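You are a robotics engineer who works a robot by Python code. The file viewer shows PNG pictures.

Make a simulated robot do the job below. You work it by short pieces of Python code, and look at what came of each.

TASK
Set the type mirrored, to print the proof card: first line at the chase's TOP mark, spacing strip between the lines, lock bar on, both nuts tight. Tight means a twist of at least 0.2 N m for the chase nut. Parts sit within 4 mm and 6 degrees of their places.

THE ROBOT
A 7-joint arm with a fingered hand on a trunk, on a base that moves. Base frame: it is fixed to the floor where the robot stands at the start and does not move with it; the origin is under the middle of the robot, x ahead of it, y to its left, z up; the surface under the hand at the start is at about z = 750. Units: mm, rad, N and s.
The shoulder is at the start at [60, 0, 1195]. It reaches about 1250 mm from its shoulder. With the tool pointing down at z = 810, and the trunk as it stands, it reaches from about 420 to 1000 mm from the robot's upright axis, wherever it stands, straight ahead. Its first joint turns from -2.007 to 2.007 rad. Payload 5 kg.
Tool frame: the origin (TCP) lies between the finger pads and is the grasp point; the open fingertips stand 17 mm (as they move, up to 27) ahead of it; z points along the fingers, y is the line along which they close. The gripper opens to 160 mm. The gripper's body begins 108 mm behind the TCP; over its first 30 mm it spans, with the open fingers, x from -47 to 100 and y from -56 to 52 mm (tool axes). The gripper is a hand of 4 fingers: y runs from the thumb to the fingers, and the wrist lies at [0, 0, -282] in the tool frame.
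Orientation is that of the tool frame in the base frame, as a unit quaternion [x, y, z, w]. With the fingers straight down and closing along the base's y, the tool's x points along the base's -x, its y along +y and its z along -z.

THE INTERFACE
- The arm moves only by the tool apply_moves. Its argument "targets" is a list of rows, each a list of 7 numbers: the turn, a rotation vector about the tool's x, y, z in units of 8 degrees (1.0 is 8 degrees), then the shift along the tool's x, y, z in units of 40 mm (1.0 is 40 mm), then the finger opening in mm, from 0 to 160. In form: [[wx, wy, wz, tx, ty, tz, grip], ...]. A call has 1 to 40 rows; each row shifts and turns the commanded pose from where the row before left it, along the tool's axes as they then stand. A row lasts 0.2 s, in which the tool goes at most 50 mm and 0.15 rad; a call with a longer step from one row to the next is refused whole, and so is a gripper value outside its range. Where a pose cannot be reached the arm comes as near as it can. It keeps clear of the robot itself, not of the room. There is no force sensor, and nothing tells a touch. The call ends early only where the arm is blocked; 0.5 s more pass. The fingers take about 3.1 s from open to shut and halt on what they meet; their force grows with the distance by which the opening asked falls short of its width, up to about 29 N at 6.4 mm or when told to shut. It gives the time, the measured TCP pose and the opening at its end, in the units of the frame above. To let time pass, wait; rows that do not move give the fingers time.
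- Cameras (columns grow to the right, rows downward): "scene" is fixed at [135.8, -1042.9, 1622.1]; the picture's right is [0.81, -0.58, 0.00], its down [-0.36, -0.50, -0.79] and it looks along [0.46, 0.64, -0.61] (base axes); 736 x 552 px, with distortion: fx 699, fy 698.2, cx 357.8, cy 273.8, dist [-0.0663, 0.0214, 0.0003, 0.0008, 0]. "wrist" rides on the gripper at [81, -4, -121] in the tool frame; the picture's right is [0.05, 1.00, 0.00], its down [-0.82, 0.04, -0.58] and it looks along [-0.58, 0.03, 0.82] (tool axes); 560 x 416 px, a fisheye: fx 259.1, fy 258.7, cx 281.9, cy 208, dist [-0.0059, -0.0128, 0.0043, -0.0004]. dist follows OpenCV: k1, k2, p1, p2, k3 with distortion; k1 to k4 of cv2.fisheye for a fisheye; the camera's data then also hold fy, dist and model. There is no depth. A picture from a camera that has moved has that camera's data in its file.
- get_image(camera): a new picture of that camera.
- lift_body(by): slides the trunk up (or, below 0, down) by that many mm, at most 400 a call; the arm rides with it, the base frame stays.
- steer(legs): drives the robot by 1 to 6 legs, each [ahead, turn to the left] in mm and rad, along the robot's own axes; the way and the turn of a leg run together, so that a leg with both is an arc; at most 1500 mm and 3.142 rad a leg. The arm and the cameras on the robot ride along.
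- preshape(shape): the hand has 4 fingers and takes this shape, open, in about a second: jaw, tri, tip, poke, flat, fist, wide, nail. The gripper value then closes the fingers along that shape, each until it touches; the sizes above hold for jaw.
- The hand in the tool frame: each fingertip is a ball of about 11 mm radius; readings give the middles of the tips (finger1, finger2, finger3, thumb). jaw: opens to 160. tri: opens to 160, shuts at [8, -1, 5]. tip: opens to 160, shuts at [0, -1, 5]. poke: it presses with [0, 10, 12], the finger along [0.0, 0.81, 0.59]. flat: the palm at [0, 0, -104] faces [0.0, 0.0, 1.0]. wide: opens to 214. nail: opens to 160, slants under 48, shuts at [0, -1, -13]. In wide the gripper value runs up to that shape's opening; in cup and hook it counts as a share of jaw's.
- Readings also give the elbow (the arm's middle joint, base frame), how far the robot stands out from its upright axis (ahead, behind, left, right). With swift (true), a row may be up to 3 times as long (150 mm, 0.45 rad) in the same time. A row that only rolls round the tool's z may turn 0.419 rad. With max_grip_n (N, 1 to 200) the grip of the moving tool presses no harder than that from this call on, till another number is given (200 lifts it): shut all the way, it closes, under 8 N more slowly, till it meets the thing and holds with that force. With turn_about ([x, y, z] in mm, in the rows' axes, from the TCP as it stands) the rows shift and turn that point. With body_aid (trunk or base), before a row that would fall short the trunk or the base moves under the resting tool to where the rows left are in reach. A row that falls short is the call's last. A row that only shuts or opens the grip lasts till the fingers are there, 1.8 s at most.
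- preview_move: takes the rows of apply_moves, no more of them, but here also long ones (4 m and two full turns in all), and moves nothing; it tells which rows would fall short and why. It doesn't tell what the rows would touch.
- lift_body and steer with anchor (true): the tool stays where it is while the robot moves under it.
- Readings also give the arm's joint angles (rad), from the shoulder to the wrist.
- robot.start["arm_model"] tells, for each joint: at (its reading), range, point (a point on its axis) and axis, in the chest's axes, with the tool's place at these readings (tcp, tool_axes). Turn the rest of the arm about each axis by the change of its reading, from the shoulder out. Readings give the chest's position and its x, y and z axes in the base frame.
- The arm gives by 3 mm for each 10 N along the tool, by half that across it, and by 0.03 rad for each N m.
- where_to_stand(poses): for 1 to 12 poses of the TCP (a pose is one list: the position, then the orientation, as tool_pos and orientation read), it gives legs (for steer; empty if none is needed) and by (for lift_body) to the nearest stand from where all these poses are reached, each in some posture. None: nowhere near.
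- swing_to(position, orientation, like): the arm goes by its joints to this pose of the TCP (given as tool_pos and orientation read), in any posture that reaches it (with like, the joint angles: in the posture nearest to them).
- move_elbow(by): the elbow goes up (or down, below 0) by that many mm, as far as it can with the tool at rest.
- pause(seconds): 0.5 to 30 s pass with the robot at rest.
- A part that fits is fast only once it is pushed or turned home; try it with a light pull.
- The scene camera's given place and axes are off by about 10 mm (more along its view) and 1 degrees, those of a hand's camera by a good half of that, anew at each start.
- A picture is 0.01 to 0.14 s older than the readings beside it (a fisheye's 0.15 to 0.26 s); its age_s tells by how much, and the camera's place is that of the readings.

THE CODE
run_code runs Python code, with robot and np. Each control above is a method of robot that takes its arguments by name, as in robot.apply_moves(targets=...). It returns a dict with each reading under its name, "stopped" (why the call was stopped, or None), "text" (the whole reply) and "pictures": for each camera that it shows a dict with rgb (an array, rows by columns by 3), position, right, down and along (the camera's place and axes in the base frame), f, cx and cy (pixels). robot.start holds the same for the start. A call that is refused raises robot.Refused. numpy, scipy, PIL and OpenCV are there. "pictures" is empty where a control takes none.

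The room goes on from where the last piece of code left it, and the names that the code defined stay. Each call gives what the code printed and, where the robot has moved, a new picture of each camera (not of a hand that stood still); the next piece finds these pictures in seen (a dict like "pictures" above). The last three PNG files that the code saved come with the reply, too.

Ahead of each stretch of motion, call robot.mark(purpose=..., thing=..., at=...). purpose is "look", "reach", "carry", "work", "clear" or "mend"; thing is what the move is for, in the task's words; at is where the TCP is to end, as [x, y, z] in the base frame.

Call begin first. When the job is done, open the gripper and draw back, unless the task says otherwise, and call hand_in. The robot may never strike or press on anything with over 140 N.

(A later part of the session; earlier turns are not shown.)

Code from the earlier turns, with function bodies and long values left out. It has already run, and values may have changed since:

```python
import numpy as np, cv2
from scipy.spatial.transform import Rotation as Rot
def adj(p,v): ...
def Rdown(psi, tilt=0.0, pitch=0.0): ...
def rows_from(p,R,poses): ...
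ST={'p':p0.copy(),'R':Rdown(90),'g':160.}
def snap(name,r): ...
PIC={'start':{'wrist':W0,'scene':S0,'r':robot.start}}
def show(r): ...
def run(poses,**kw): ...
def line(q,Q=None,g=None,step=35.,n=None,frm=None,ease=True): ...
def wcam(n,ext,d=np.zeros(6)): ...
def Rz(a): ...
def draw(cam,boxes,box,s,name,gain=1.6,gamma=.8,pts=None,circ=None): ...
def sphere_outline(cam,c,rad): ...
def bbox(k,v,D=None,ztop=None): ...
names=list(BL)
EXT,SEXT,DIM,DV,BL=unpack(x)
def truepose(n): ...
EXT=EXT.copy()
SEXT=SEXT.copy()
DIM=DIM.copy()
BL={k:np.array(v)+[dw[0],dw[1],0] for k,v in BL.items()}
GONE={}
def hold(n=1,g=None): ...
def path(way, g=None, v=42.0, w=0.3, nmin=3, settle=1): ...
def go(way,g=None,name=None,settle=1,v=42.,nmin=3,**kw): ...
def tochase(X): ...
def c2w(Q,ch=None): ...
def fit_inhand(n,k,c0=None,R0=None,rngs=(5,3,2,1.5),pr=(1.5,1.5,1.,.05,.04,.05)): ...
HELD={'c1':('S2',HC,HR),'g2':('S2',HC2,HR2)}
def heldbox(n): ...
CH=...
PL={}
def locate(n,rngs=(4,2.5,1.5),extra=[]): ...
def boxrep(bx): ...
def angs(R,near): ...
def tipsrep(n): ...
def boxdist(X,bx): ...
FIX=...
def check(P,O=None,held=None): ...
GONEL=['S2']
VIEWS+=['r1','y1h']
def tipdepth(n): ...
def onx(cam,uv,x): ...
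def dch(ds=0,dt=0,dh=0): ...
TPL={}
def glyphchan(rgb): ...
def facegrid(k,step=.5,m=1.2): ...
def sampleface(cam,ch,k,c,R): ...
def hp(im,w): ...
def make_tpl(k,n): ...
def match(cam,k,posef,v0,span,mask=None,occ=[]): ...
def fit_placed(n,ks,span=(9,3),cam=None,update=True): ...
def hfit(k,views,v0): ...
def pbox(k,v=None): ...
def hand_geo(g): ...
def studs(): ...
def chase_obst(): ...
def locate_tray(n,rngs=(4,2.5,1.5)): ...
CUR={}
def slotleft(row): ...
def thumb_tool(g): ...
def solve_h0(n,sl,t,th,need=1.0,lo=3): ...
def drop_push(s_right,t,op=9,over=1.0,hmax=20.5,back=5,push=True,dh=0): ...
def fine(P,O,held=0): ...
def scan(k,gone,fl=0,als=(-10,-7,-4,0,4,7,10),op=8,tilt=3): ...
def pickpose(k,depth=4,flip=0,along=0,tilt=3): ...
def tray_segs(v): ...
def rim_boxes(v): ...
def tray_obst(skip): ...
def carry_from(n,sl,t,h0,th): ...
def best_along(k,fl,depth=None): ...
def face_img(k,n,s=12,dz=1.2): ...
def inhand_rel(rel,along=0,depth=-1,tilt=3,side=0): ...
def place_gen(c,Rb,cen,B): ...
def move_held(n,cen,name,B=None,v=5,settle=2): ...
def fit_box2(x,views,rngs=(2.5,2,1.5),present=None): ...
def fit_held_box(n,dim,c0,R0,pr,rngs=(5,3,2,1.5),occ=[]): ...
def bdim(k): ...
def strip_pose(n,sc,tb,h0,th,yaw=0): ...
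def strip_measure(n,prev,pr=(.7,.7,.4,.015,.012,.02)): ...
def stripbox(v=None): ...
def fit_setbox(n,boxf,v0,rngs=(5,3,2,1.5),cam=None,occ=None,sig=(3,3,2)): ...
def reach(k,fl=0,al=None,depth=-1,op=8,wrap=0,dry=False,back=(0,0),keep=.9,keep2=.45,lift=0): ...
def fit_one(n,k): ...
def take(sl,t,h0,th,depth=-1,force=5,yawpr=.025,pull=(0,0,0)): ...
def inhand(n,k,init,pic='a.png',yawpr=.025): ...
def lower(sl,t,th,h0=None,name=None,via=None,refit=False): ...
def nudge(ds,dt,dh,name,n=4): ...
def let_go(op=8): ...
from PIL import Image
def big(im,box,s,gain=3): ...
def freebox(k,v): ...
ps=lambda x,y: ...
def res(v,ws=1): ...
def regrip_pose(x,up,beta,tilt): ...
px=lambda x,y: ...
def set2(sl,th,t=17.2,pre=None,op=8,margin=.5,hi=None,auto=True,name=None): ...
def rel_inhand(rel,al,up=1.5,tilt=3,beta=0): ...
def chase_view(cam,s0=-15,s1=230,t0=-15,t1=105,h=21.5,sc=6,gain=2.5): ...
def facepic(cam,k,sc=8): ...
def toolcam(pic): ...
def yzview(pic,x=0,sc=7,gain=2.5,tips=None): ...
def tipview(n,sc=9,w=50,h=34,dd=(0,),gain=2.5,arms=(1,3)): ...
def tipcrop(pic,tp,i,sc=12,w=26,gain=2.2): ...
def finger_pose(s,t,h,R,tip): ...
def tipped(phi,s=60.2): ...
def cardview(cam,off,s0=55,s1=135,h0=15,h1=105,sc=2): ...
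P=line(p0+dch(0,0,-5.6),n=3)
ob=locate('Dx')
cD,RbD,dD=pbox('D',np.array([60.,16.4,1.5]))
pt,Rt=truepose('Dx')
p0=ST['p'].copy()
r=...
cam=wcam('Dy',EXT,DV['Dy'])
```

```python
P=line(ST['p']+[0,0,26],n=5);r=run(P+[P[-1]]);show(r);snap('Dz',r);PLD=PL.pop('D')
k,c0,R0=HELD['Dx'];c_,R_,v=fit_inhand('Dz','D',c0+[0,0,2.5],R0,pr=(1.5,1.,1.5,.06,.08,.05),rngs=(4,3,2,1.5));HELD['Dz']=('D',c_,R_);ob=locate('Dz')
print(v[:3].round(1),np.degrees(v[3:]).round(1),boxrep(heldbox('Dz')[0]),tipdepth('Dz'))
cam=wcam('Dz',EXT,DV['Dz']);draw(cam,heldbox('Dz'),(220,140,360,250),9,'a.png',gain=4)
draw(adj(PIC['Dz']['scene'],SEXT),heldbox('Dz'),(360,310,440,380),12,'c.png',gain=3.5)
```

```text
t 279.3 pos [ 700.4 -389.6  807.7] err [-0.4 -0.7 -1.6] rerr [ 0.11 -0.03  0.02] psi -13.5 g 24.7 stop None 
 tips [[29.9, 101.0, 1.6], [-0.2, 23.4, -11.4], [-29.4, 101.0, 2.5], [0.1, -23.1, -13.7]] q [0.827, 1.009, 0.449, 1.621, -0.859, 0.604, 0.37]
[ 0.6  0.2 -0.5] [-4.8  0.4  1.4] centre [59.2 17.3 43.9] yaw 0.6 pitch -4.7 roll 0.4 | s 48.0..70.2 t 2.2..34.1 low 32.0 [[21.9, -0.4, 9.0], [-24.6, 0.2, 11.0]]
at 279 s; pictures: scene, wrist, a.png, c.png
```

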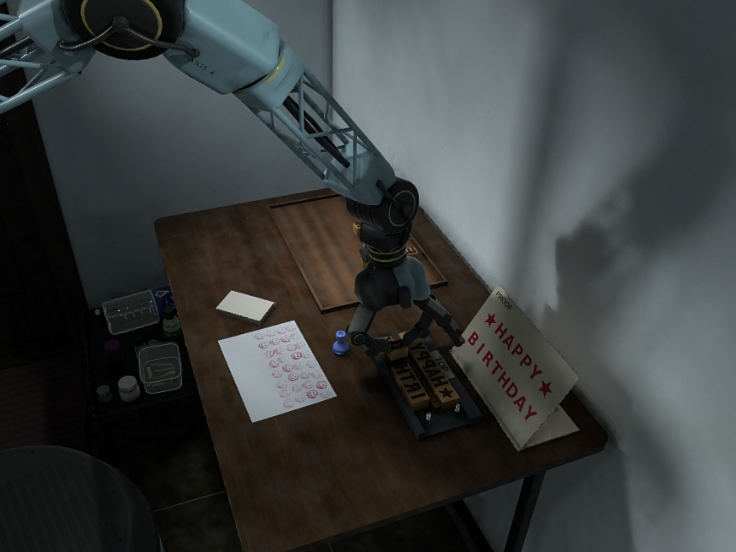

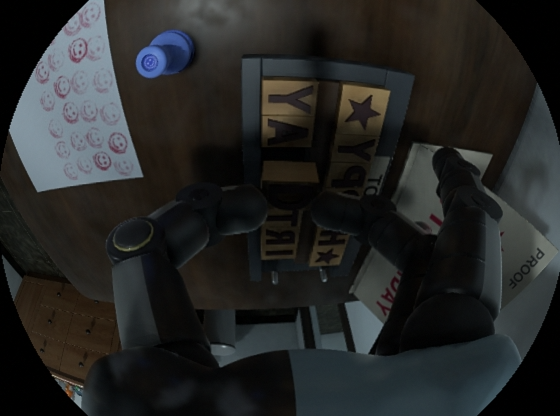

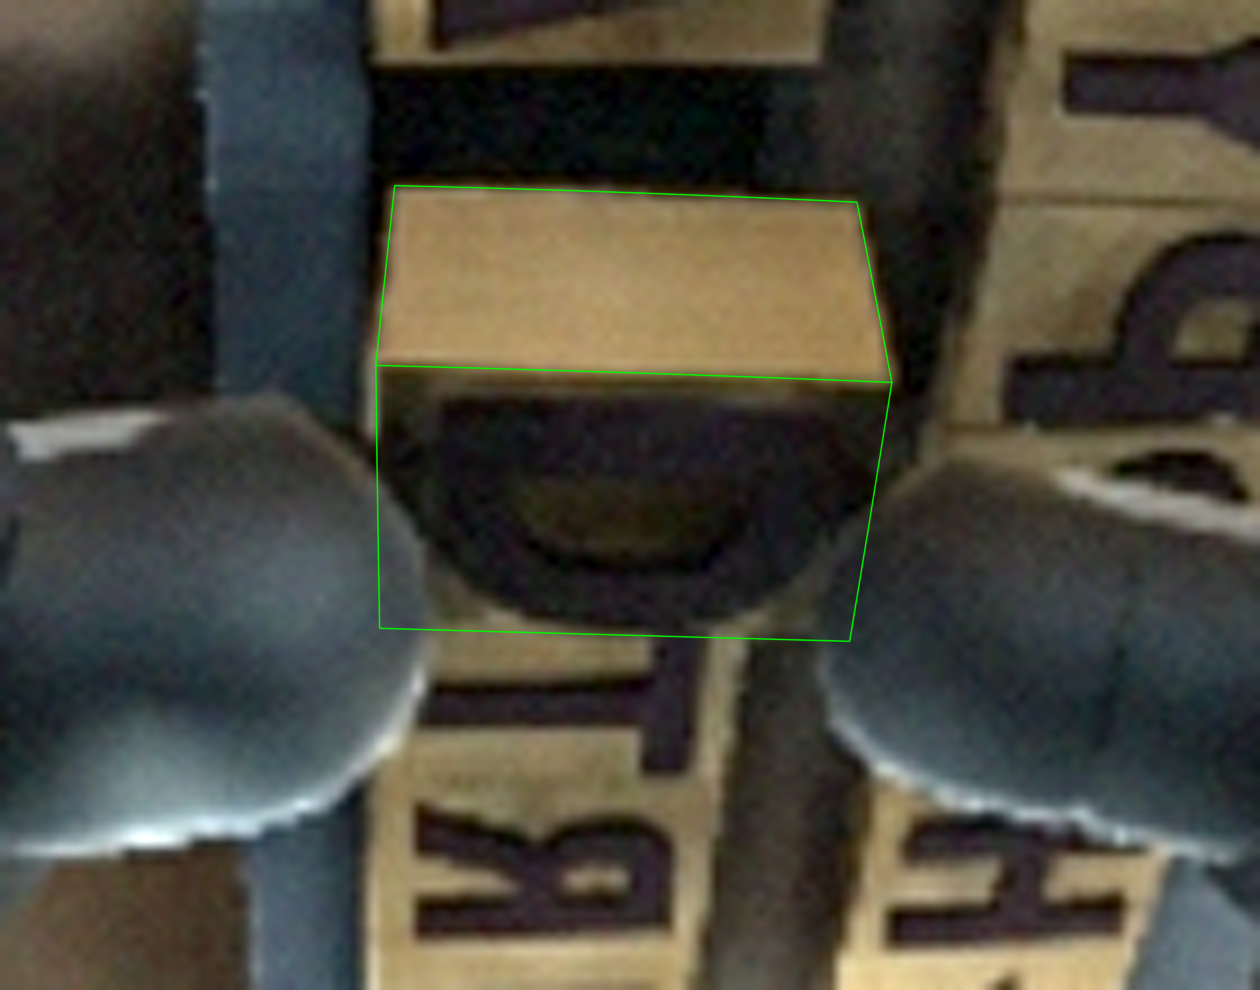

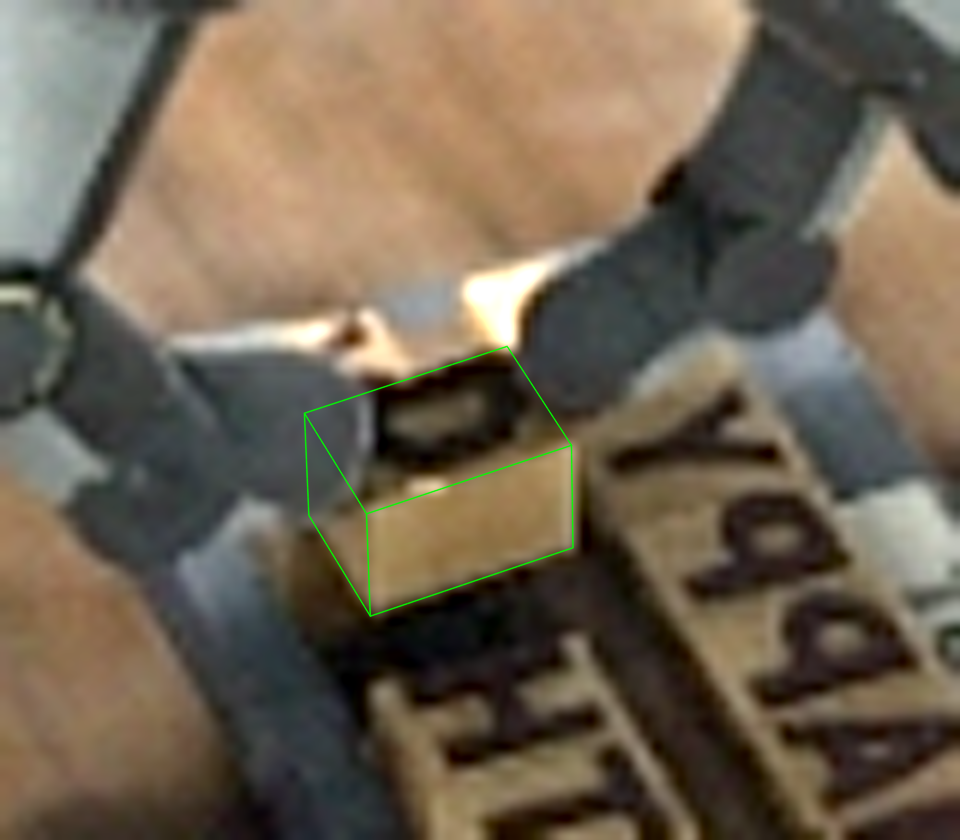

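```python
k,c_,R_=HELD['Dz'];HELD['Dz']=('D',c_,R_@Rz(180))
def Bm(pitch=0,roll=0,yaw=0): return Rz(CH[3])@Rot.from_euler('ZYX',[yaw,pitch,roll],degrees=True).as_matrix()
pH,RH=place_gen(*HELD['Dz'][1:],c2w([58.5,16.8,39]),Bm(-3));aH=angs(RH,(166,-3,6));print(aH,tochase(pH))
pH=pH+dch(-1.5,-1.,1.5)
way=[(ST['p']+[0,0,1],40,4,6),(pH+[0,0,5],130,0,6),(pH,*aH)]
P=path(way,0,settle=2);idle=lambda P:{k:round(min((boxdist(np.array([p+R@[x,101,z] for x in(-30,30) for z in(2,6)]),b)-11).min() for p,R,g in P),1) for k,b in dict(FIX,S2=pbox('S2'),Y2=pbox('Y2')).items()}
print(len(P),check(P,held=25),idle(P));pv=robot.preview_move(targets=rows_from(ST['p'],ST['R'],P))['text'];print(pv)
if pv.startswith('every'):
    robot.mark(purpose='mend',thing='D type block',at=(pH-[0,0,25]).tolist())
    r=run(P);ST['ang']=ST['ang_next'];show(r);snap('DA',r)
    c_,R_,v=fit_inhand('DA','D',*HELD['Dz'][1:],pr=(.7,.7,.5,.02,.04,.02),rngs=(3,2,1.5));HELD['DA']=('D',c_,R_);ob=locate('DA');CUR['last']='DA'
    print(v[:3].round(1),np.degrees(v[3:]).round(1),DV['DA'].round(3),boxrep(heldbox('DA')[0]),tipsrep('DA'));fit_placed('DA',['I','R','T','H2','A2','Y2'],(3,3),update=False)
    cam=wcam('DA',EXT,DV['DA']);draw(cam,heldbox('DA')+[pbox('H2'),pbox('T'),pbox('Y2')],(200,100,380,260),6,'a.png',gain=3.5,pts=ob[2])
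    draw(adj(PIC['DA']['scene'],SEXT),heldbox('DA'),(360,310,440,380),12,'c.png',gain=3.5)
```

```text
[166.38589341  -2.62897675   6.5902542 ] [57.01883064 17.83344548 47.09268296]
28 {'stamp': 14, 'card': 23, 'wall': 151} {'card': np.float64(26.5), 'stamp': np.float64(-3.4), 'wall': np.float64(165.6), 'S2': np.float64(25.4), 'Y2': np.float64(42.1)}
every row is in reach
fingertips at the last pose, as now bent (base frame): [[600.0, -391.0, 792.0], [681.0, -382.0, 813.0], [615.0, -333.0, 799.0], [726.0, -393.0, 817.0]]
t 285.1 pos [ 705.  -386.1  801.2] err [-0.3 -1.1 -2.6] rerr [ 0.12  0.15 -0.3 ] psi 165.8 g 24.7 stop None 
 tips [[29.9, 101.0, 1.6], [-0.2, 23.4, -11.4], [-29.4, 101.0, 2.5], [0.1, -23.1, -13.7]] q [1.213, 1.361, 1.075, 1.51, -1.199, 1.016, -2.768]
[ 0.1  0.  -0.3] [-0.5 -0.4  0.1] [ 0.217  0.331 -0.722  0.001  0.     0.002] centre [60.4 17.3 38.6] yaw -0.1 pitch -2.4 roll 0.5 | s 49.3..71.2 t 1.8..33.6 low 27.4 [[87.9, -82.4, 37.1], [59.8, -5.5, 56.8], [28.9, -82.5, 43.1], [60.5, 40.8, 61.0]]
  I s 139.5..161.3 t 16.1 yaw 0.2  ncc 0.94 seen 1.00
  R s 116.9..138.8 t 16.6 yaw -0.7  ncc 0.88 seen 1.00
  T s 95.0..116.9 t 16.9 yaw 0.2  ncc 0.88 seen 1.00
  H2 s 73.0..94.8 t 16.7 yaw -1.7  ncc 0.78 seen 1.00
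  A2 s 19.4..41.3 t 15.3 yaw 1.1  ncc 0.00 seen 0.00 (poor)
  Y2 s 0.2..22.0 t 17.0 yaw -0.2  ncc 0.87 seen 1.00
at 285 s; pictures: scene, wrist, a.png, c.png
```

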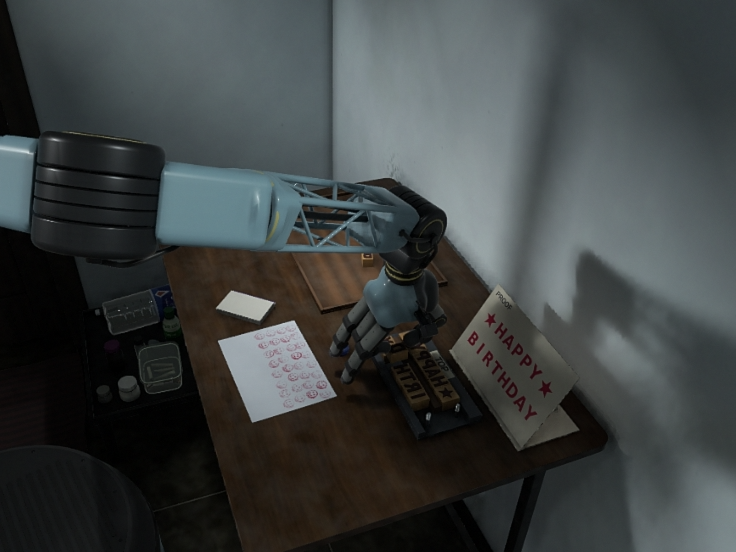

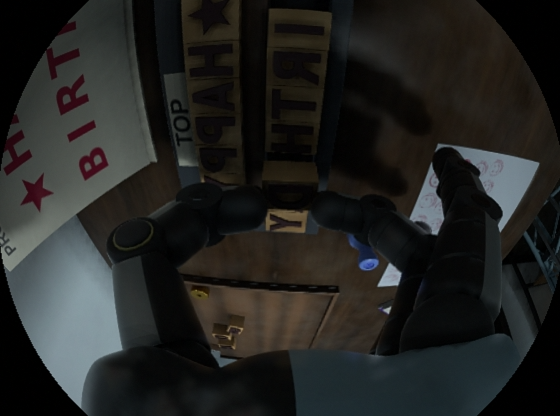

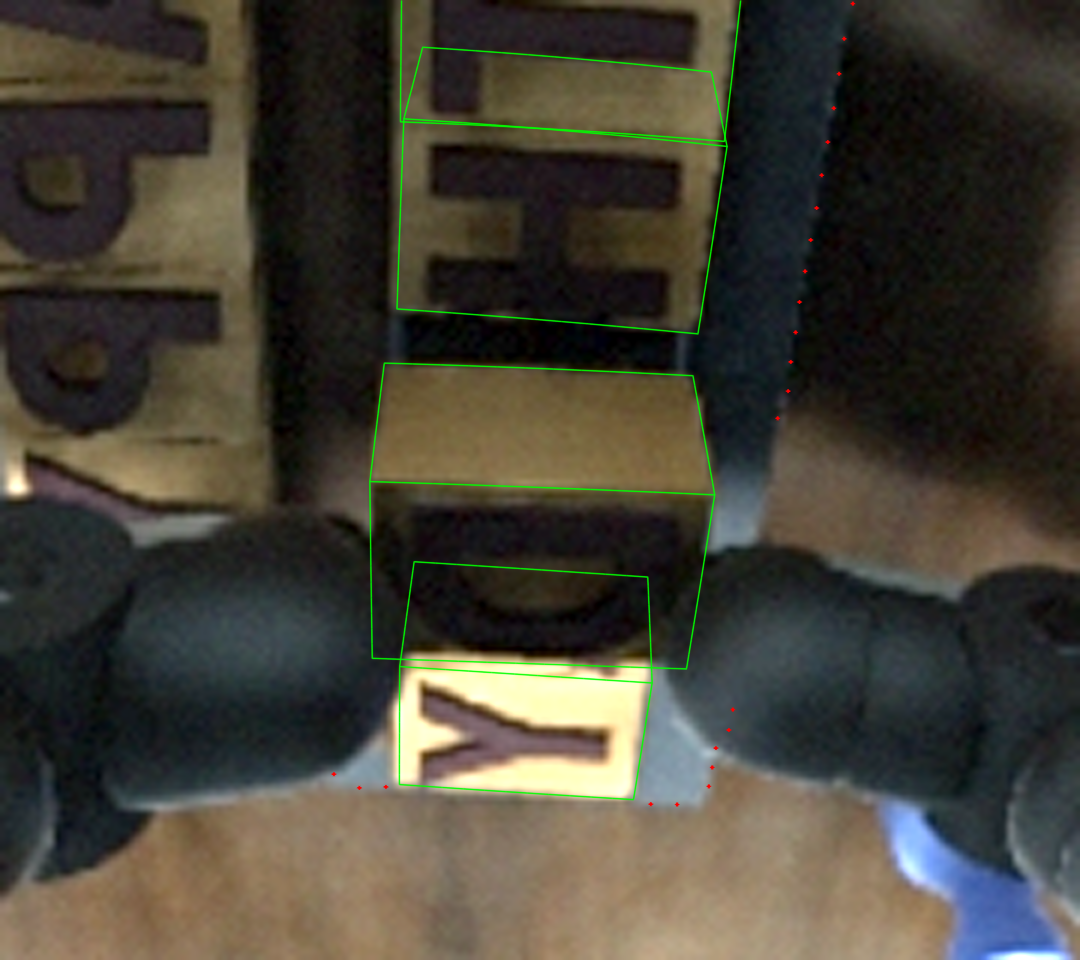

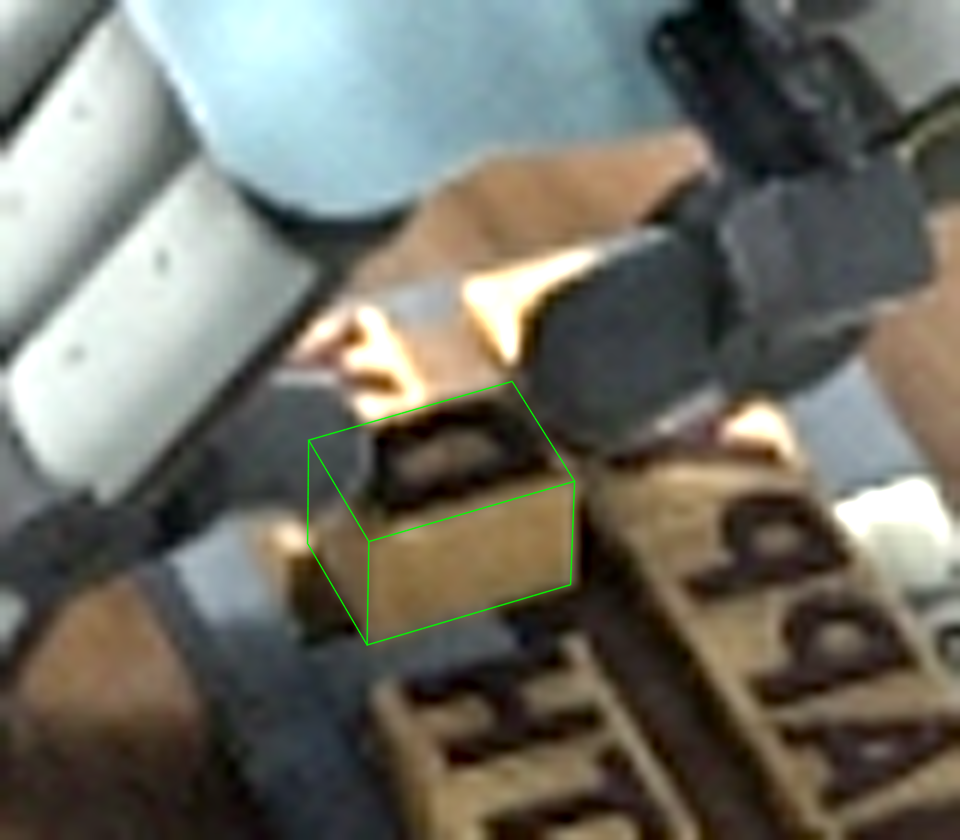

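```python
p0=ST['p'].copy();a=ST['ang']
r=go([(p0+dch(-1.8,-.5,-6),*a),(p0+dch(-2.5,-.5,-20),*a),(p0+dch(-4.8,-.5,-24.2),*a)],0,name='DB',v=7,settle=1)
c_,R_,v=fit_inhand('DB','D',*HELD['DA'][1:],pr=(.7,.7,.5,.02,.04,.02),rngs=(3,2,1.5));HELD['DB']=HELD['DA'];ob=locate('DB');CUR['last']='DB'
print(v[:3].round(1),np.degrees(v[3:]).round(1),DV['DB'].round(3),boxrep(heldbox('DB')[0]),tipsrep('DB'))
cam=wcam('DB',EXT,DV['DB']);draw(cam,heldbox('DB')+[pbox('H2')],(200,100,380,260),6,'a.png',gain=4,pts=ob[2])
Image.fromarray(np.hstack([big(PIC[n]['scene']['rgb'],(320,310,440,400),6,3) for n in('Dz','DB')])).save('c.png')
```

```text
t 286.9 pos [ 705.  -381.4  778. ] err [-0.9 -1.2 -1.6] rerr [ 0.12  0.15 -0.3 ] psi 165.8 g 24.7 stop None 
 tips [[29.9, 101.0, 1.6], [-0.2, 23.4, -11.4], [-29.4, 101.0, 2.5], [0.1, -23.1, -13.7]] q [1.203, 1.386, 1.059, 1.504, -1.222, 0.997, -2.756]
[-0.6 -0.7 -0.6] [ 1.7  2.7 -0.8] [ 1.961 -0.844 -0.989 -0.001 -0.     0.002] centre [55.3 17.3 15.5] yaw -0.1 pitch -2.4 roll 0.4 | s 44.3..66.2 t 1.8..33.6 low 4.3 [[82.8, -82.4, 13.9], [54.7, -5.5, 33.6], [23.8, -82.5, 19.8], [55.4, 40.8, 37.9]]
at 287 s; pictures: scene, wrist, a.png, c.png
```

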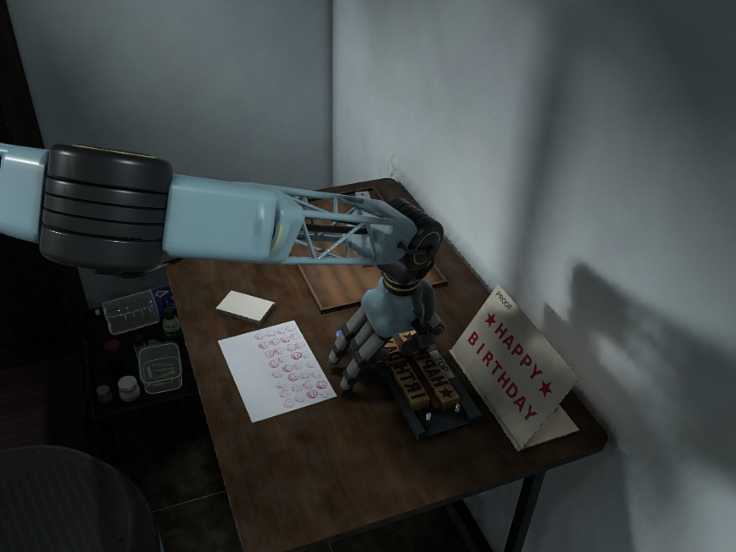

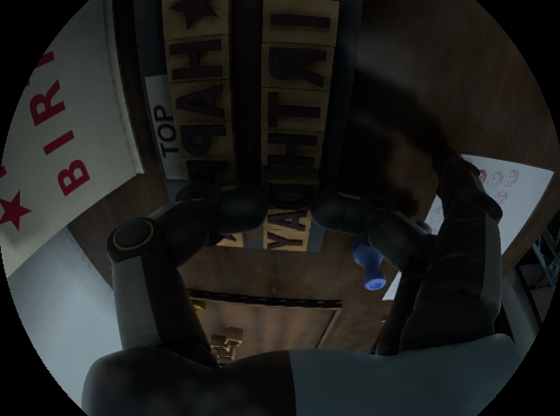

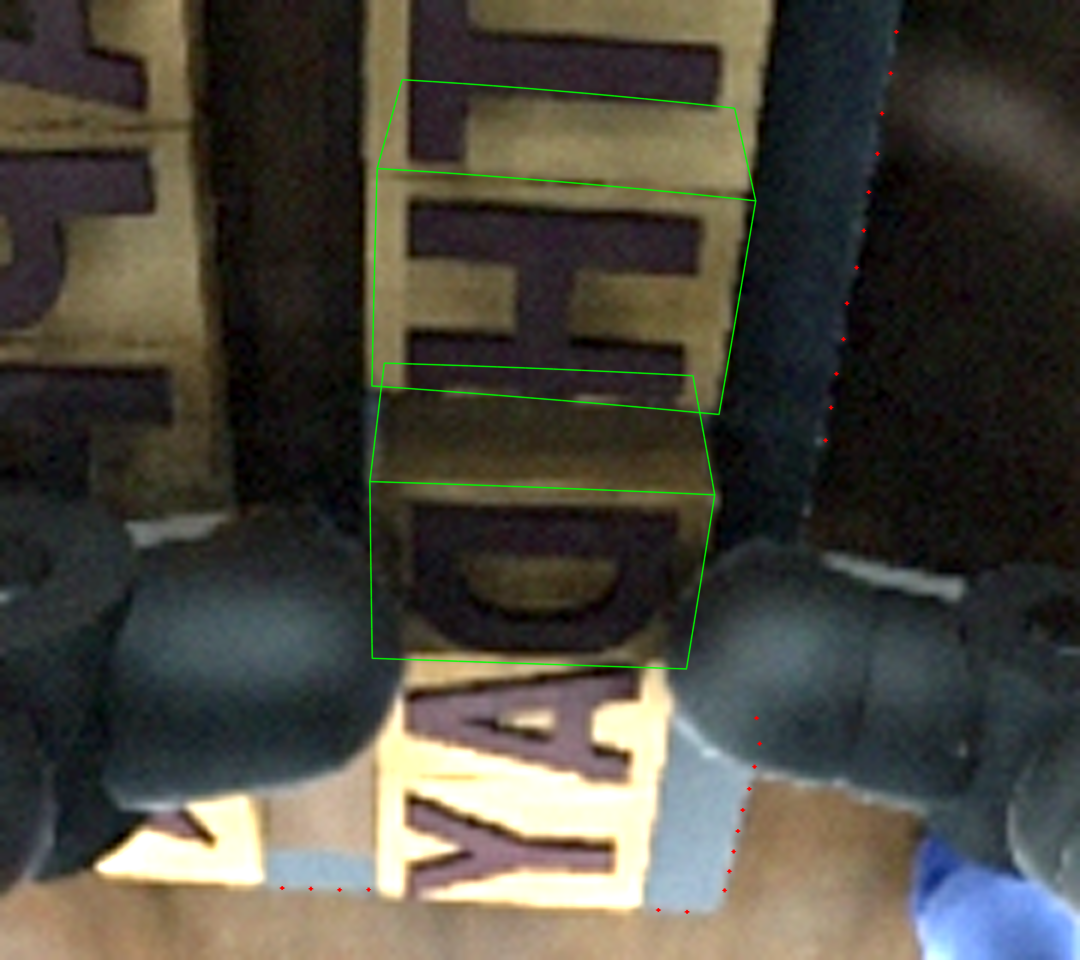

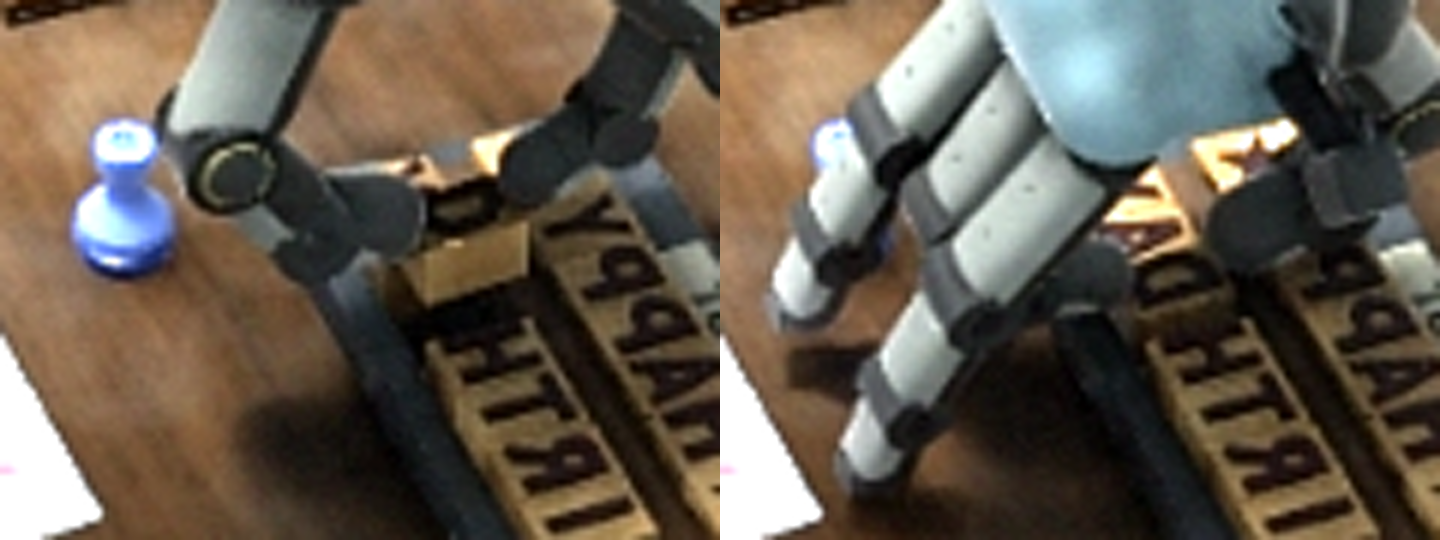

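```python
robot.mark(purpose='clear',thing='D type block',at=ST['p'].tolist())
r=run(hold(1,33));show(r);snap('DC',r);TPL['D']=TPL['D'][::-1,::-1].copy();PL['D']=np.array([55.4,17.3,0]);locate('DC')
fit_placed('DC',['I','R','T','H2','D','A2','Y2'],(3,3),update=False)
cam=wcam('DC',EXT,DV['DC']);draw(cam,[pbox('D')],(200,100,380,260),6,'a.png',gain=4)
b=BL['B'];RB=Rdown(b[2],3);cB=np.array([b[0],b[1],DIM[4]])
pB=cB+Rz(b[2])@[25.6,0,8.6]-RB@[0,27.3,-11.4];print(pB,[np.round(Rz(b[2]).T@(pB+RB@t-cB),1) for t in((0,27.3,-11.4),(0,-29.5,-13.7))])
Ot=tray_obst(GONEL+['B'])
def nailgeo(g):
    yf=g/2+10.6;yt=-g/2-12.6;G=[]
    for c,dip,r_,al,sg in(((0,yf,-11.4),(0,yf+25,-22),10.5,66,1),((0,yt,-13.7),(0,yt-25,-22),13,72,-1)):
        c=np.array(c,float);al=np.radians(al);ax=np.array([0,-sg*np.sin(al),np.cos(al)]);do=np.array([0,sg*np.cos(al),np.sin(al)])
        S=[(c+(np.array(dip)-c)*u,r_) for u in np.linspace(0,1,7)]+[(c+ax*(r_-.5)*u+do*(r_-.5)+[x,0,0],1.) for u in(0,.5,1) for x in(-4,0,4)];G.append(S)
    G.append([(np.array([x,y,z]),11.5) for x in(-30,30) for y,z in((124.5,-14.6),(113,-6),(101,2))]+[(np.array([x,y,z]),1.) for x in(-30,30) for y,z in((104,16),)])
    return G
def finen(P,O,held=0):
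    best={}
    for p,R,g in P:
        for nm,G in zip('FTi',nailgeo(max(g,held))):
            X=p+np.array([a for a,_ in G])@R.T;a=np.array([a for _,a in G])
            for k,b in O.items(): best[nm+':'+k]=min(best.get(nm+':'+k,1e9),(boxdist(X,b)-a).min())
    return {k:round(float(v),1) for k,v in sorted(best.items(),key=lambda kv:kv[1])[:5]}
print(finen([(pB,RB,33.5)],dict(Ot,B=bbox('B',b))))
```

```text
t 288.4 pos [ 705.  -381.5  777.9] err [-0.9 -1.3 -1.7] rerr [ 0.12  0.15 -0.3 ] psi 165.8 g 32.6 stop None 
 tips [[30.0, 124.1, -14.2], [0.5, 27.5, -11.1], [-29.9, 123.2, -14.0], [-0.3, -29.2, -14.1]] q [1.203, 1.388, 1.059, 1.504, -1.222, 0.997, -2.756]
  I s 139.3..161.2 t 16.1 yaw 0.3  ncc 0.93 seen 1.00
  R s 116.7..138.5 t 16.6 yaw -0.3  ncc 0.82 seen 1.00
  T s 94.9..116.7 t 17.0 yaw 0.3  ncc 0.86 seen 1.00
  H2 s 73.1..94.9 t 16.8 yaw -0.5  ncc 0.79 seen 1.00
  D s 44.0..65.8 t 17.4 yaw 1.0  ncc 0.79 seen 1.00
  A2 s 21.8..43.7 t 17.8 yaw 0.9  ncc 0.77 seen 1.00
  Y2 s 0.0..21.9 t 16.8 yaw -0.5  ncc 0.84 seen 1.00
[ 844.6206069  -108.26927392  771.00448022] [array([25.6,  0. ,  8.6]), array([-31.2,   0. ,   7.9])]
{'i:N': 2.3, 'F:B': 2.5, 'F:O': 3.0, 'T:B': 4.1, 'i:O': 21.6}
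at 288 s; pictures: scene, wrist, a.png
```

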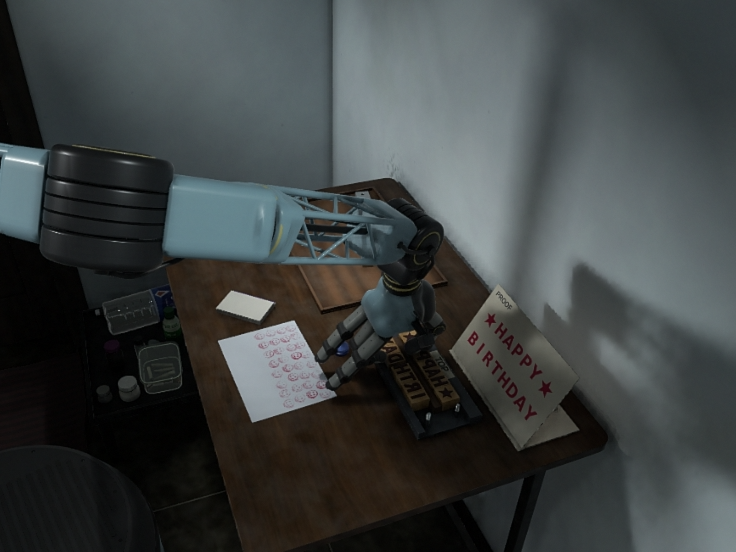

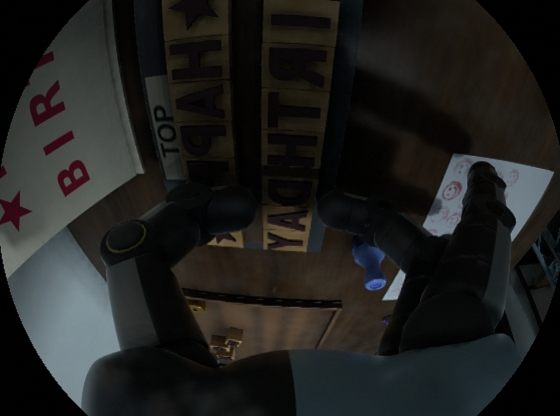

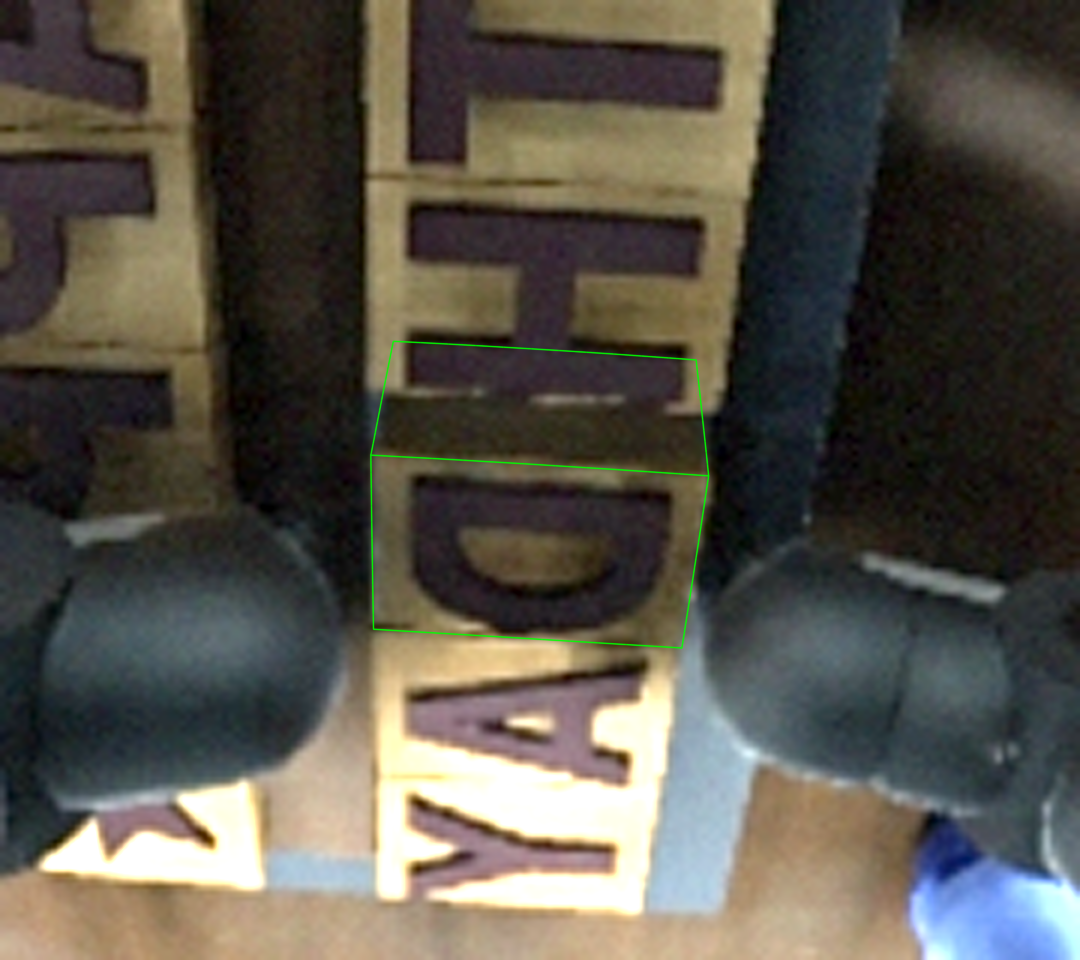

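```python
PL['D']=np.array([55.2,17.4,0])
RB=Rdown(b[2],2.5);pB=cB+Rz(b[2])@[26.2,0,8.6]-RB@[0,27.3,-11.4]
p0=ST['p'];a0=ST['ang'];top=pB+[1,1,26];A=p0+(top-p0)*.3;A[2]=822;Bq=p0+(top-p0)*.85;Bq[2]=815
way=[(p0+[0,0,30],a0[0],0,5),(A,135,2,2),(Bq,b[2]+8,2.5,0),(top,b[2],2.5,0),(pB+[1,1,7.5],b[2],2.5,0)]
P=path(way,33.5);ck=check(P);fn=finen(P[2:],dict(FIX,**Ot,**chase_obst(),B=bbox('B',b)));print(len(P),ck,fn)
pv=robot.preview_move(targets=rows_from(ST['p'],ST['R'],P))['text'];print(pv)
if pv.startswith('every') and min(ck.values())>8 and min(fn.values())>2:
    robot.mark(purpose='reach',thing='B type block',at=pB.tolist())
    r=run(P);ST['ang']=ST['ang_next'];show(r);snap('Bh',r);print(locate_tray('Bh'),DV['Bh'].round(3));fit_one('Bh','B');pt,Rt=truepose('Bh');b=BL['B'];cB=np.array([b[0],b[1],DIM[4]])
    print([np.round(Rz(b[2]).T@(pt+Rt@np.array(t)-cB),1) for t in r['fingertips'][1::2]],angs(Rt,ST['ang']).round(1),b)
    cam=wcam('Bh',EXT,DV['Bh']);draw(cam,[bbox(j,BL[j]) for j in names if j not in GONEL],(180,100,420,290),5,'b.png',gain=2.5,circ=[sphere_outline(cam,pt+Rt@np.array(r['fingertips'][i]),a) for i,a in((1,10),(3,13))])
    Image.fromarray(facepic(cam,'B',12)).save('a.png')
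```

```text
19 {'stamp': 30, 'card': 61, 'wall': 136} {'T:B': 3.6, 'i:N': 3.8, 'F:B': 6.7, 'F:O': 8.3, 'i:stamp': 11.2}
every row is in reach
fingertips at the last pose, as now bent (base frame): [[881.0, 13.0, 796.0], [859.0, -85.0, 790.0], [933.0, -17.0, 797.0], [831.0, -134.0, 790.0]]
t 292.5 pos [ 845.6 -107.   777.5] err [-0.3 -0.2 -1.2] rerr [0.04 0.18 0.08] psi 60.0 g 32.0 stop None 
 tips [[30.1, 123.1, -13.3], [0.5, 27.5, -11.1], [-29.8, 124.7, -15.4], [-0.3, -29.2, -14.1]] q [0.609, 1.274, 0.801, 1.363, -0.983, 0.906, -0.62]
115 [-0.612 -0.795  1.243 -0.    -0.001 -0.003]
refit [ 0.1 -0.1 -0.9]
[array([25.8, -0.3, 15.8]), array([-31. ,  -2.1,  16.4])] [59.9  2.4 -0.3] [ 845.2718739  -107.45876943   58.96107216]
at 292 s; pictures: scene, wrist, b.png, a.png
```

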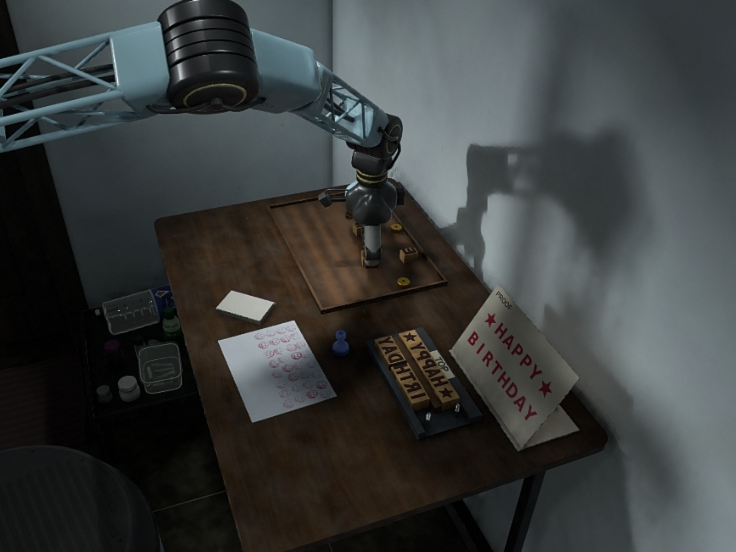

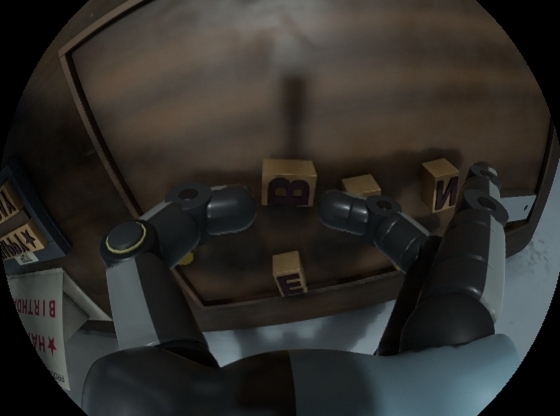

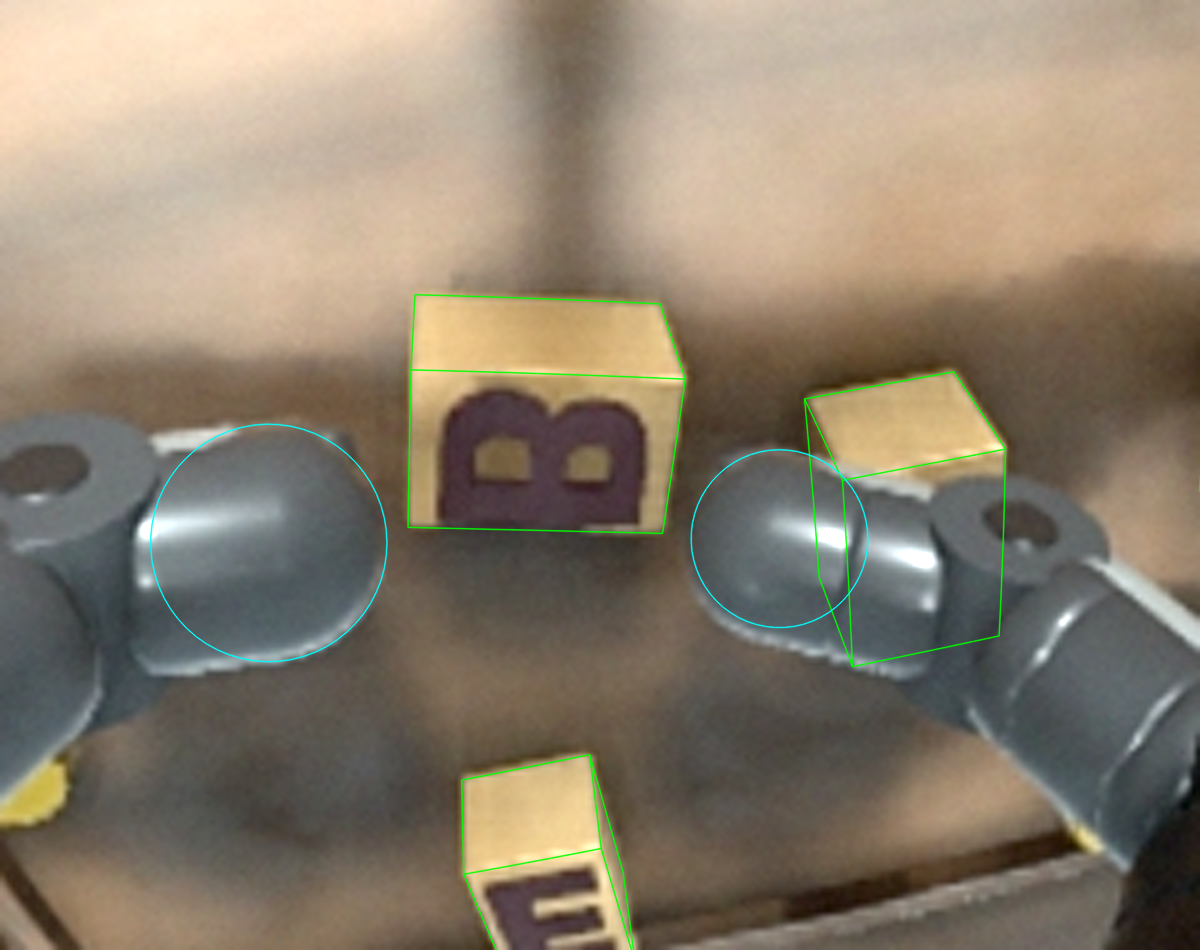

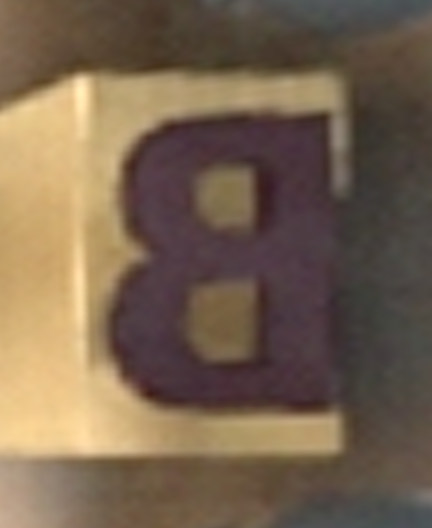

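```python
cam=wcam('Bh',EXT,DV['Bh']);c,Rb,d=bbox('B',b);TPL['B']=sampleface(cam,glyphchan(cam['rgb']),'B',c,Rb)[0]
dp=Rz(b[2])@[.3,1.0,-7.3];a=ST['ang']
P=path([(ST['p']+dp,a[0]-.8,a[1],a[2])],33.5,v=6,settle=0);r=run(P);ST['ang']=ST['ang_next']
r=run(hold(1,0),max_grip_n=5);show(r)
if 20<r['grip_width']<32:
    GONEL.append('B');GONE['B']=len(VIEWS);p0=ST['p'].copy()
    cI,RI=HELD['DA'][1],Rdown(0,.3).T@Rz(0);cI=np.array([0,cI[1],cI[2]]);cI[1]=HELD['DA'][1][1];HELD['nom']=('B',cI,RI)
    pH,RH=place_gen(cI,RI,c2w([175,16.6,39.5]),Bm(-5));aH=angs(RH,(-14,5,0));print(aH,tochase(pH).round(1),cI)
    P0=[(p0+[0,0,h],ST['R'],0) for h in(1.5,3.5,6)];sv=ST['p'];ST['p']=P0[-1][0]
    A=p0+(pH-p0)*.15;A[2]=822;Bq=p0+(pH-p0)*.85;Bq[2]=826;Bq-=dch(0,8,0)
    P=P0+path([(p0+[0,0,32],*ST['ang']),(A,50,4,0),(Bq,-8,6,0),(pH+[1,1,12],*aH),(pH+[1,1,1.5],*aH)],0,settle=2);ST['p']=sv
    ck=check(P,held=25);fn=finen(P[6:],dict(FIX,**Ot,**chase_obst()),25);print(len(P),ck,fn)
    pv=robot.preview_move(targets=rows_from(ST['p'],ST['R'],P))['text'];print(pv)
    if pv.startswith('every') and min(ck.values())>6 and min(fn.values())>2:
        robot.mark(purpose='carry',thing='B type block',at=(pH-[0,0,25]).tolist())
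        r=run(P);ST['ang']=ST['ang_next'];show(r);snap('Bc',r)
        c_,R_,v=fit_inhand('Bc','B',cI,RI,pr=(1.5,1.,1.5,.06,.08,.05),rngs=(4,3,2,1.5));HELD['Bc']=('B',c_,R_);ob=locate('Bc');CUR['last']='Bc'
        print(v[:3].round(1),np.degrees(v[3:]).round(1),DV['Bc'].round(3),boxrep(heldbox('Bc')[0]),tipdepth('Bc'),tipsrep('Bc'));fit_placed('Bc',['I','R','T','H2','D'],(3,3),update=False)
        cam=wcam('Bc',EXT,DV['Bc']);draw(cam,heldbox('Bc')+[pbox('I'),pbox('S1')],(200,100,380,260),6,'a.png',gain=3.5,pts=ob[2])
        draw(adj(PIC['Bc']['scene'],SEXT),heldbox('Bc'),(385,360,475,440),11,'c.png',gain=3.5)
```

```text
t 294.5 pos [ 844.5 -106.7  771.5] err [-0.7 -0.6  0.1] rerr [0.02 0.09 0.04] psi 59.1 g 25.7 stop None 
 tips [[30.2, 112.8, -5.3], [-0.1, 21.2, -11.4], [-30.1, 115.8, -7.1], [-0.2, -25.6, -13.3]] q [0.606, 1.278, 0.794, 1.363, -0.984, 0.895, -0.606]
[-13.80710417   5.3         -0.        ] [175.   14.5  46.9] [0.         1.42827174 7.53737382]
20 {'card': 18, 'stamp': 46, 'wall': 127} {'i:card': 15.5, 'T:I': 23.2, 'T:studB': 23.6, 'F:I': 26.5, 'F:studB': 27.5}
every row is in reach
fingertips at the last pose, as now bent (base frame): [[791.0, -498.0, 817.0], [695.0, -506.0, 816.0], [778.0, -557.0, 819.0], [649.0, -494.0, 813.0]]
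t 298.6 pos [ 675.7 -500.4  802.6] err [ 0.2 -1.  -0.9] rerr [ 0.06 -0.01  0.23] psi -13.6 g 24.5 stop None 
 tips [[29.6, 111.0, -4.0], [0.0, 21.1, -12.2], [-30.1, 101.0, 1.3], [-0.2, -25.6, -13.3]] q [1.052, 1.119, 0.572, 1.443, -0.75, 0.71, 0.033]
[ 1.4 -0.3 -2.7] [ 0.7 -0.1 -0.2] [ 0.253 -0.062 -0.151 -0.     0.     0.002] centre [173.5  18.2  43.1] yaw 0.6 pitch -4.2 roll -0.1 | s 162.5..184.6 t 3.0..34.9 low 31.5 [[19.7, -1.5, 6.8], [-27.0, -1.5, 7.1]] [[144.6, 126.6, 61.8], [174.8, 36.6, 61.8], [204.4, 117.5, 55.5], [175.3, -10.0, 58.7]]
  I s 140.6..162.5 t 16.2 yaw 0.7  ncc 0.91 seen 1.00
  R s 118.1..140.0 t 16.6 yaw -0.5  ncc 0.92 seen 1.00
  T s 96.0..117.8 t 16.8 yaw 0.4  ncc 0.95 seen 1.00
  H2 s 73.9..95.7 t 16.6 yaw -0.6  ncc 0.90 seen 1.00
  D s 44.6..66.4 t 17.3 yaw 0.6  ncc 0.47 seen 1.00 (poor)
at 299 s; pictures: scene, wrist, a.png, c.png
```

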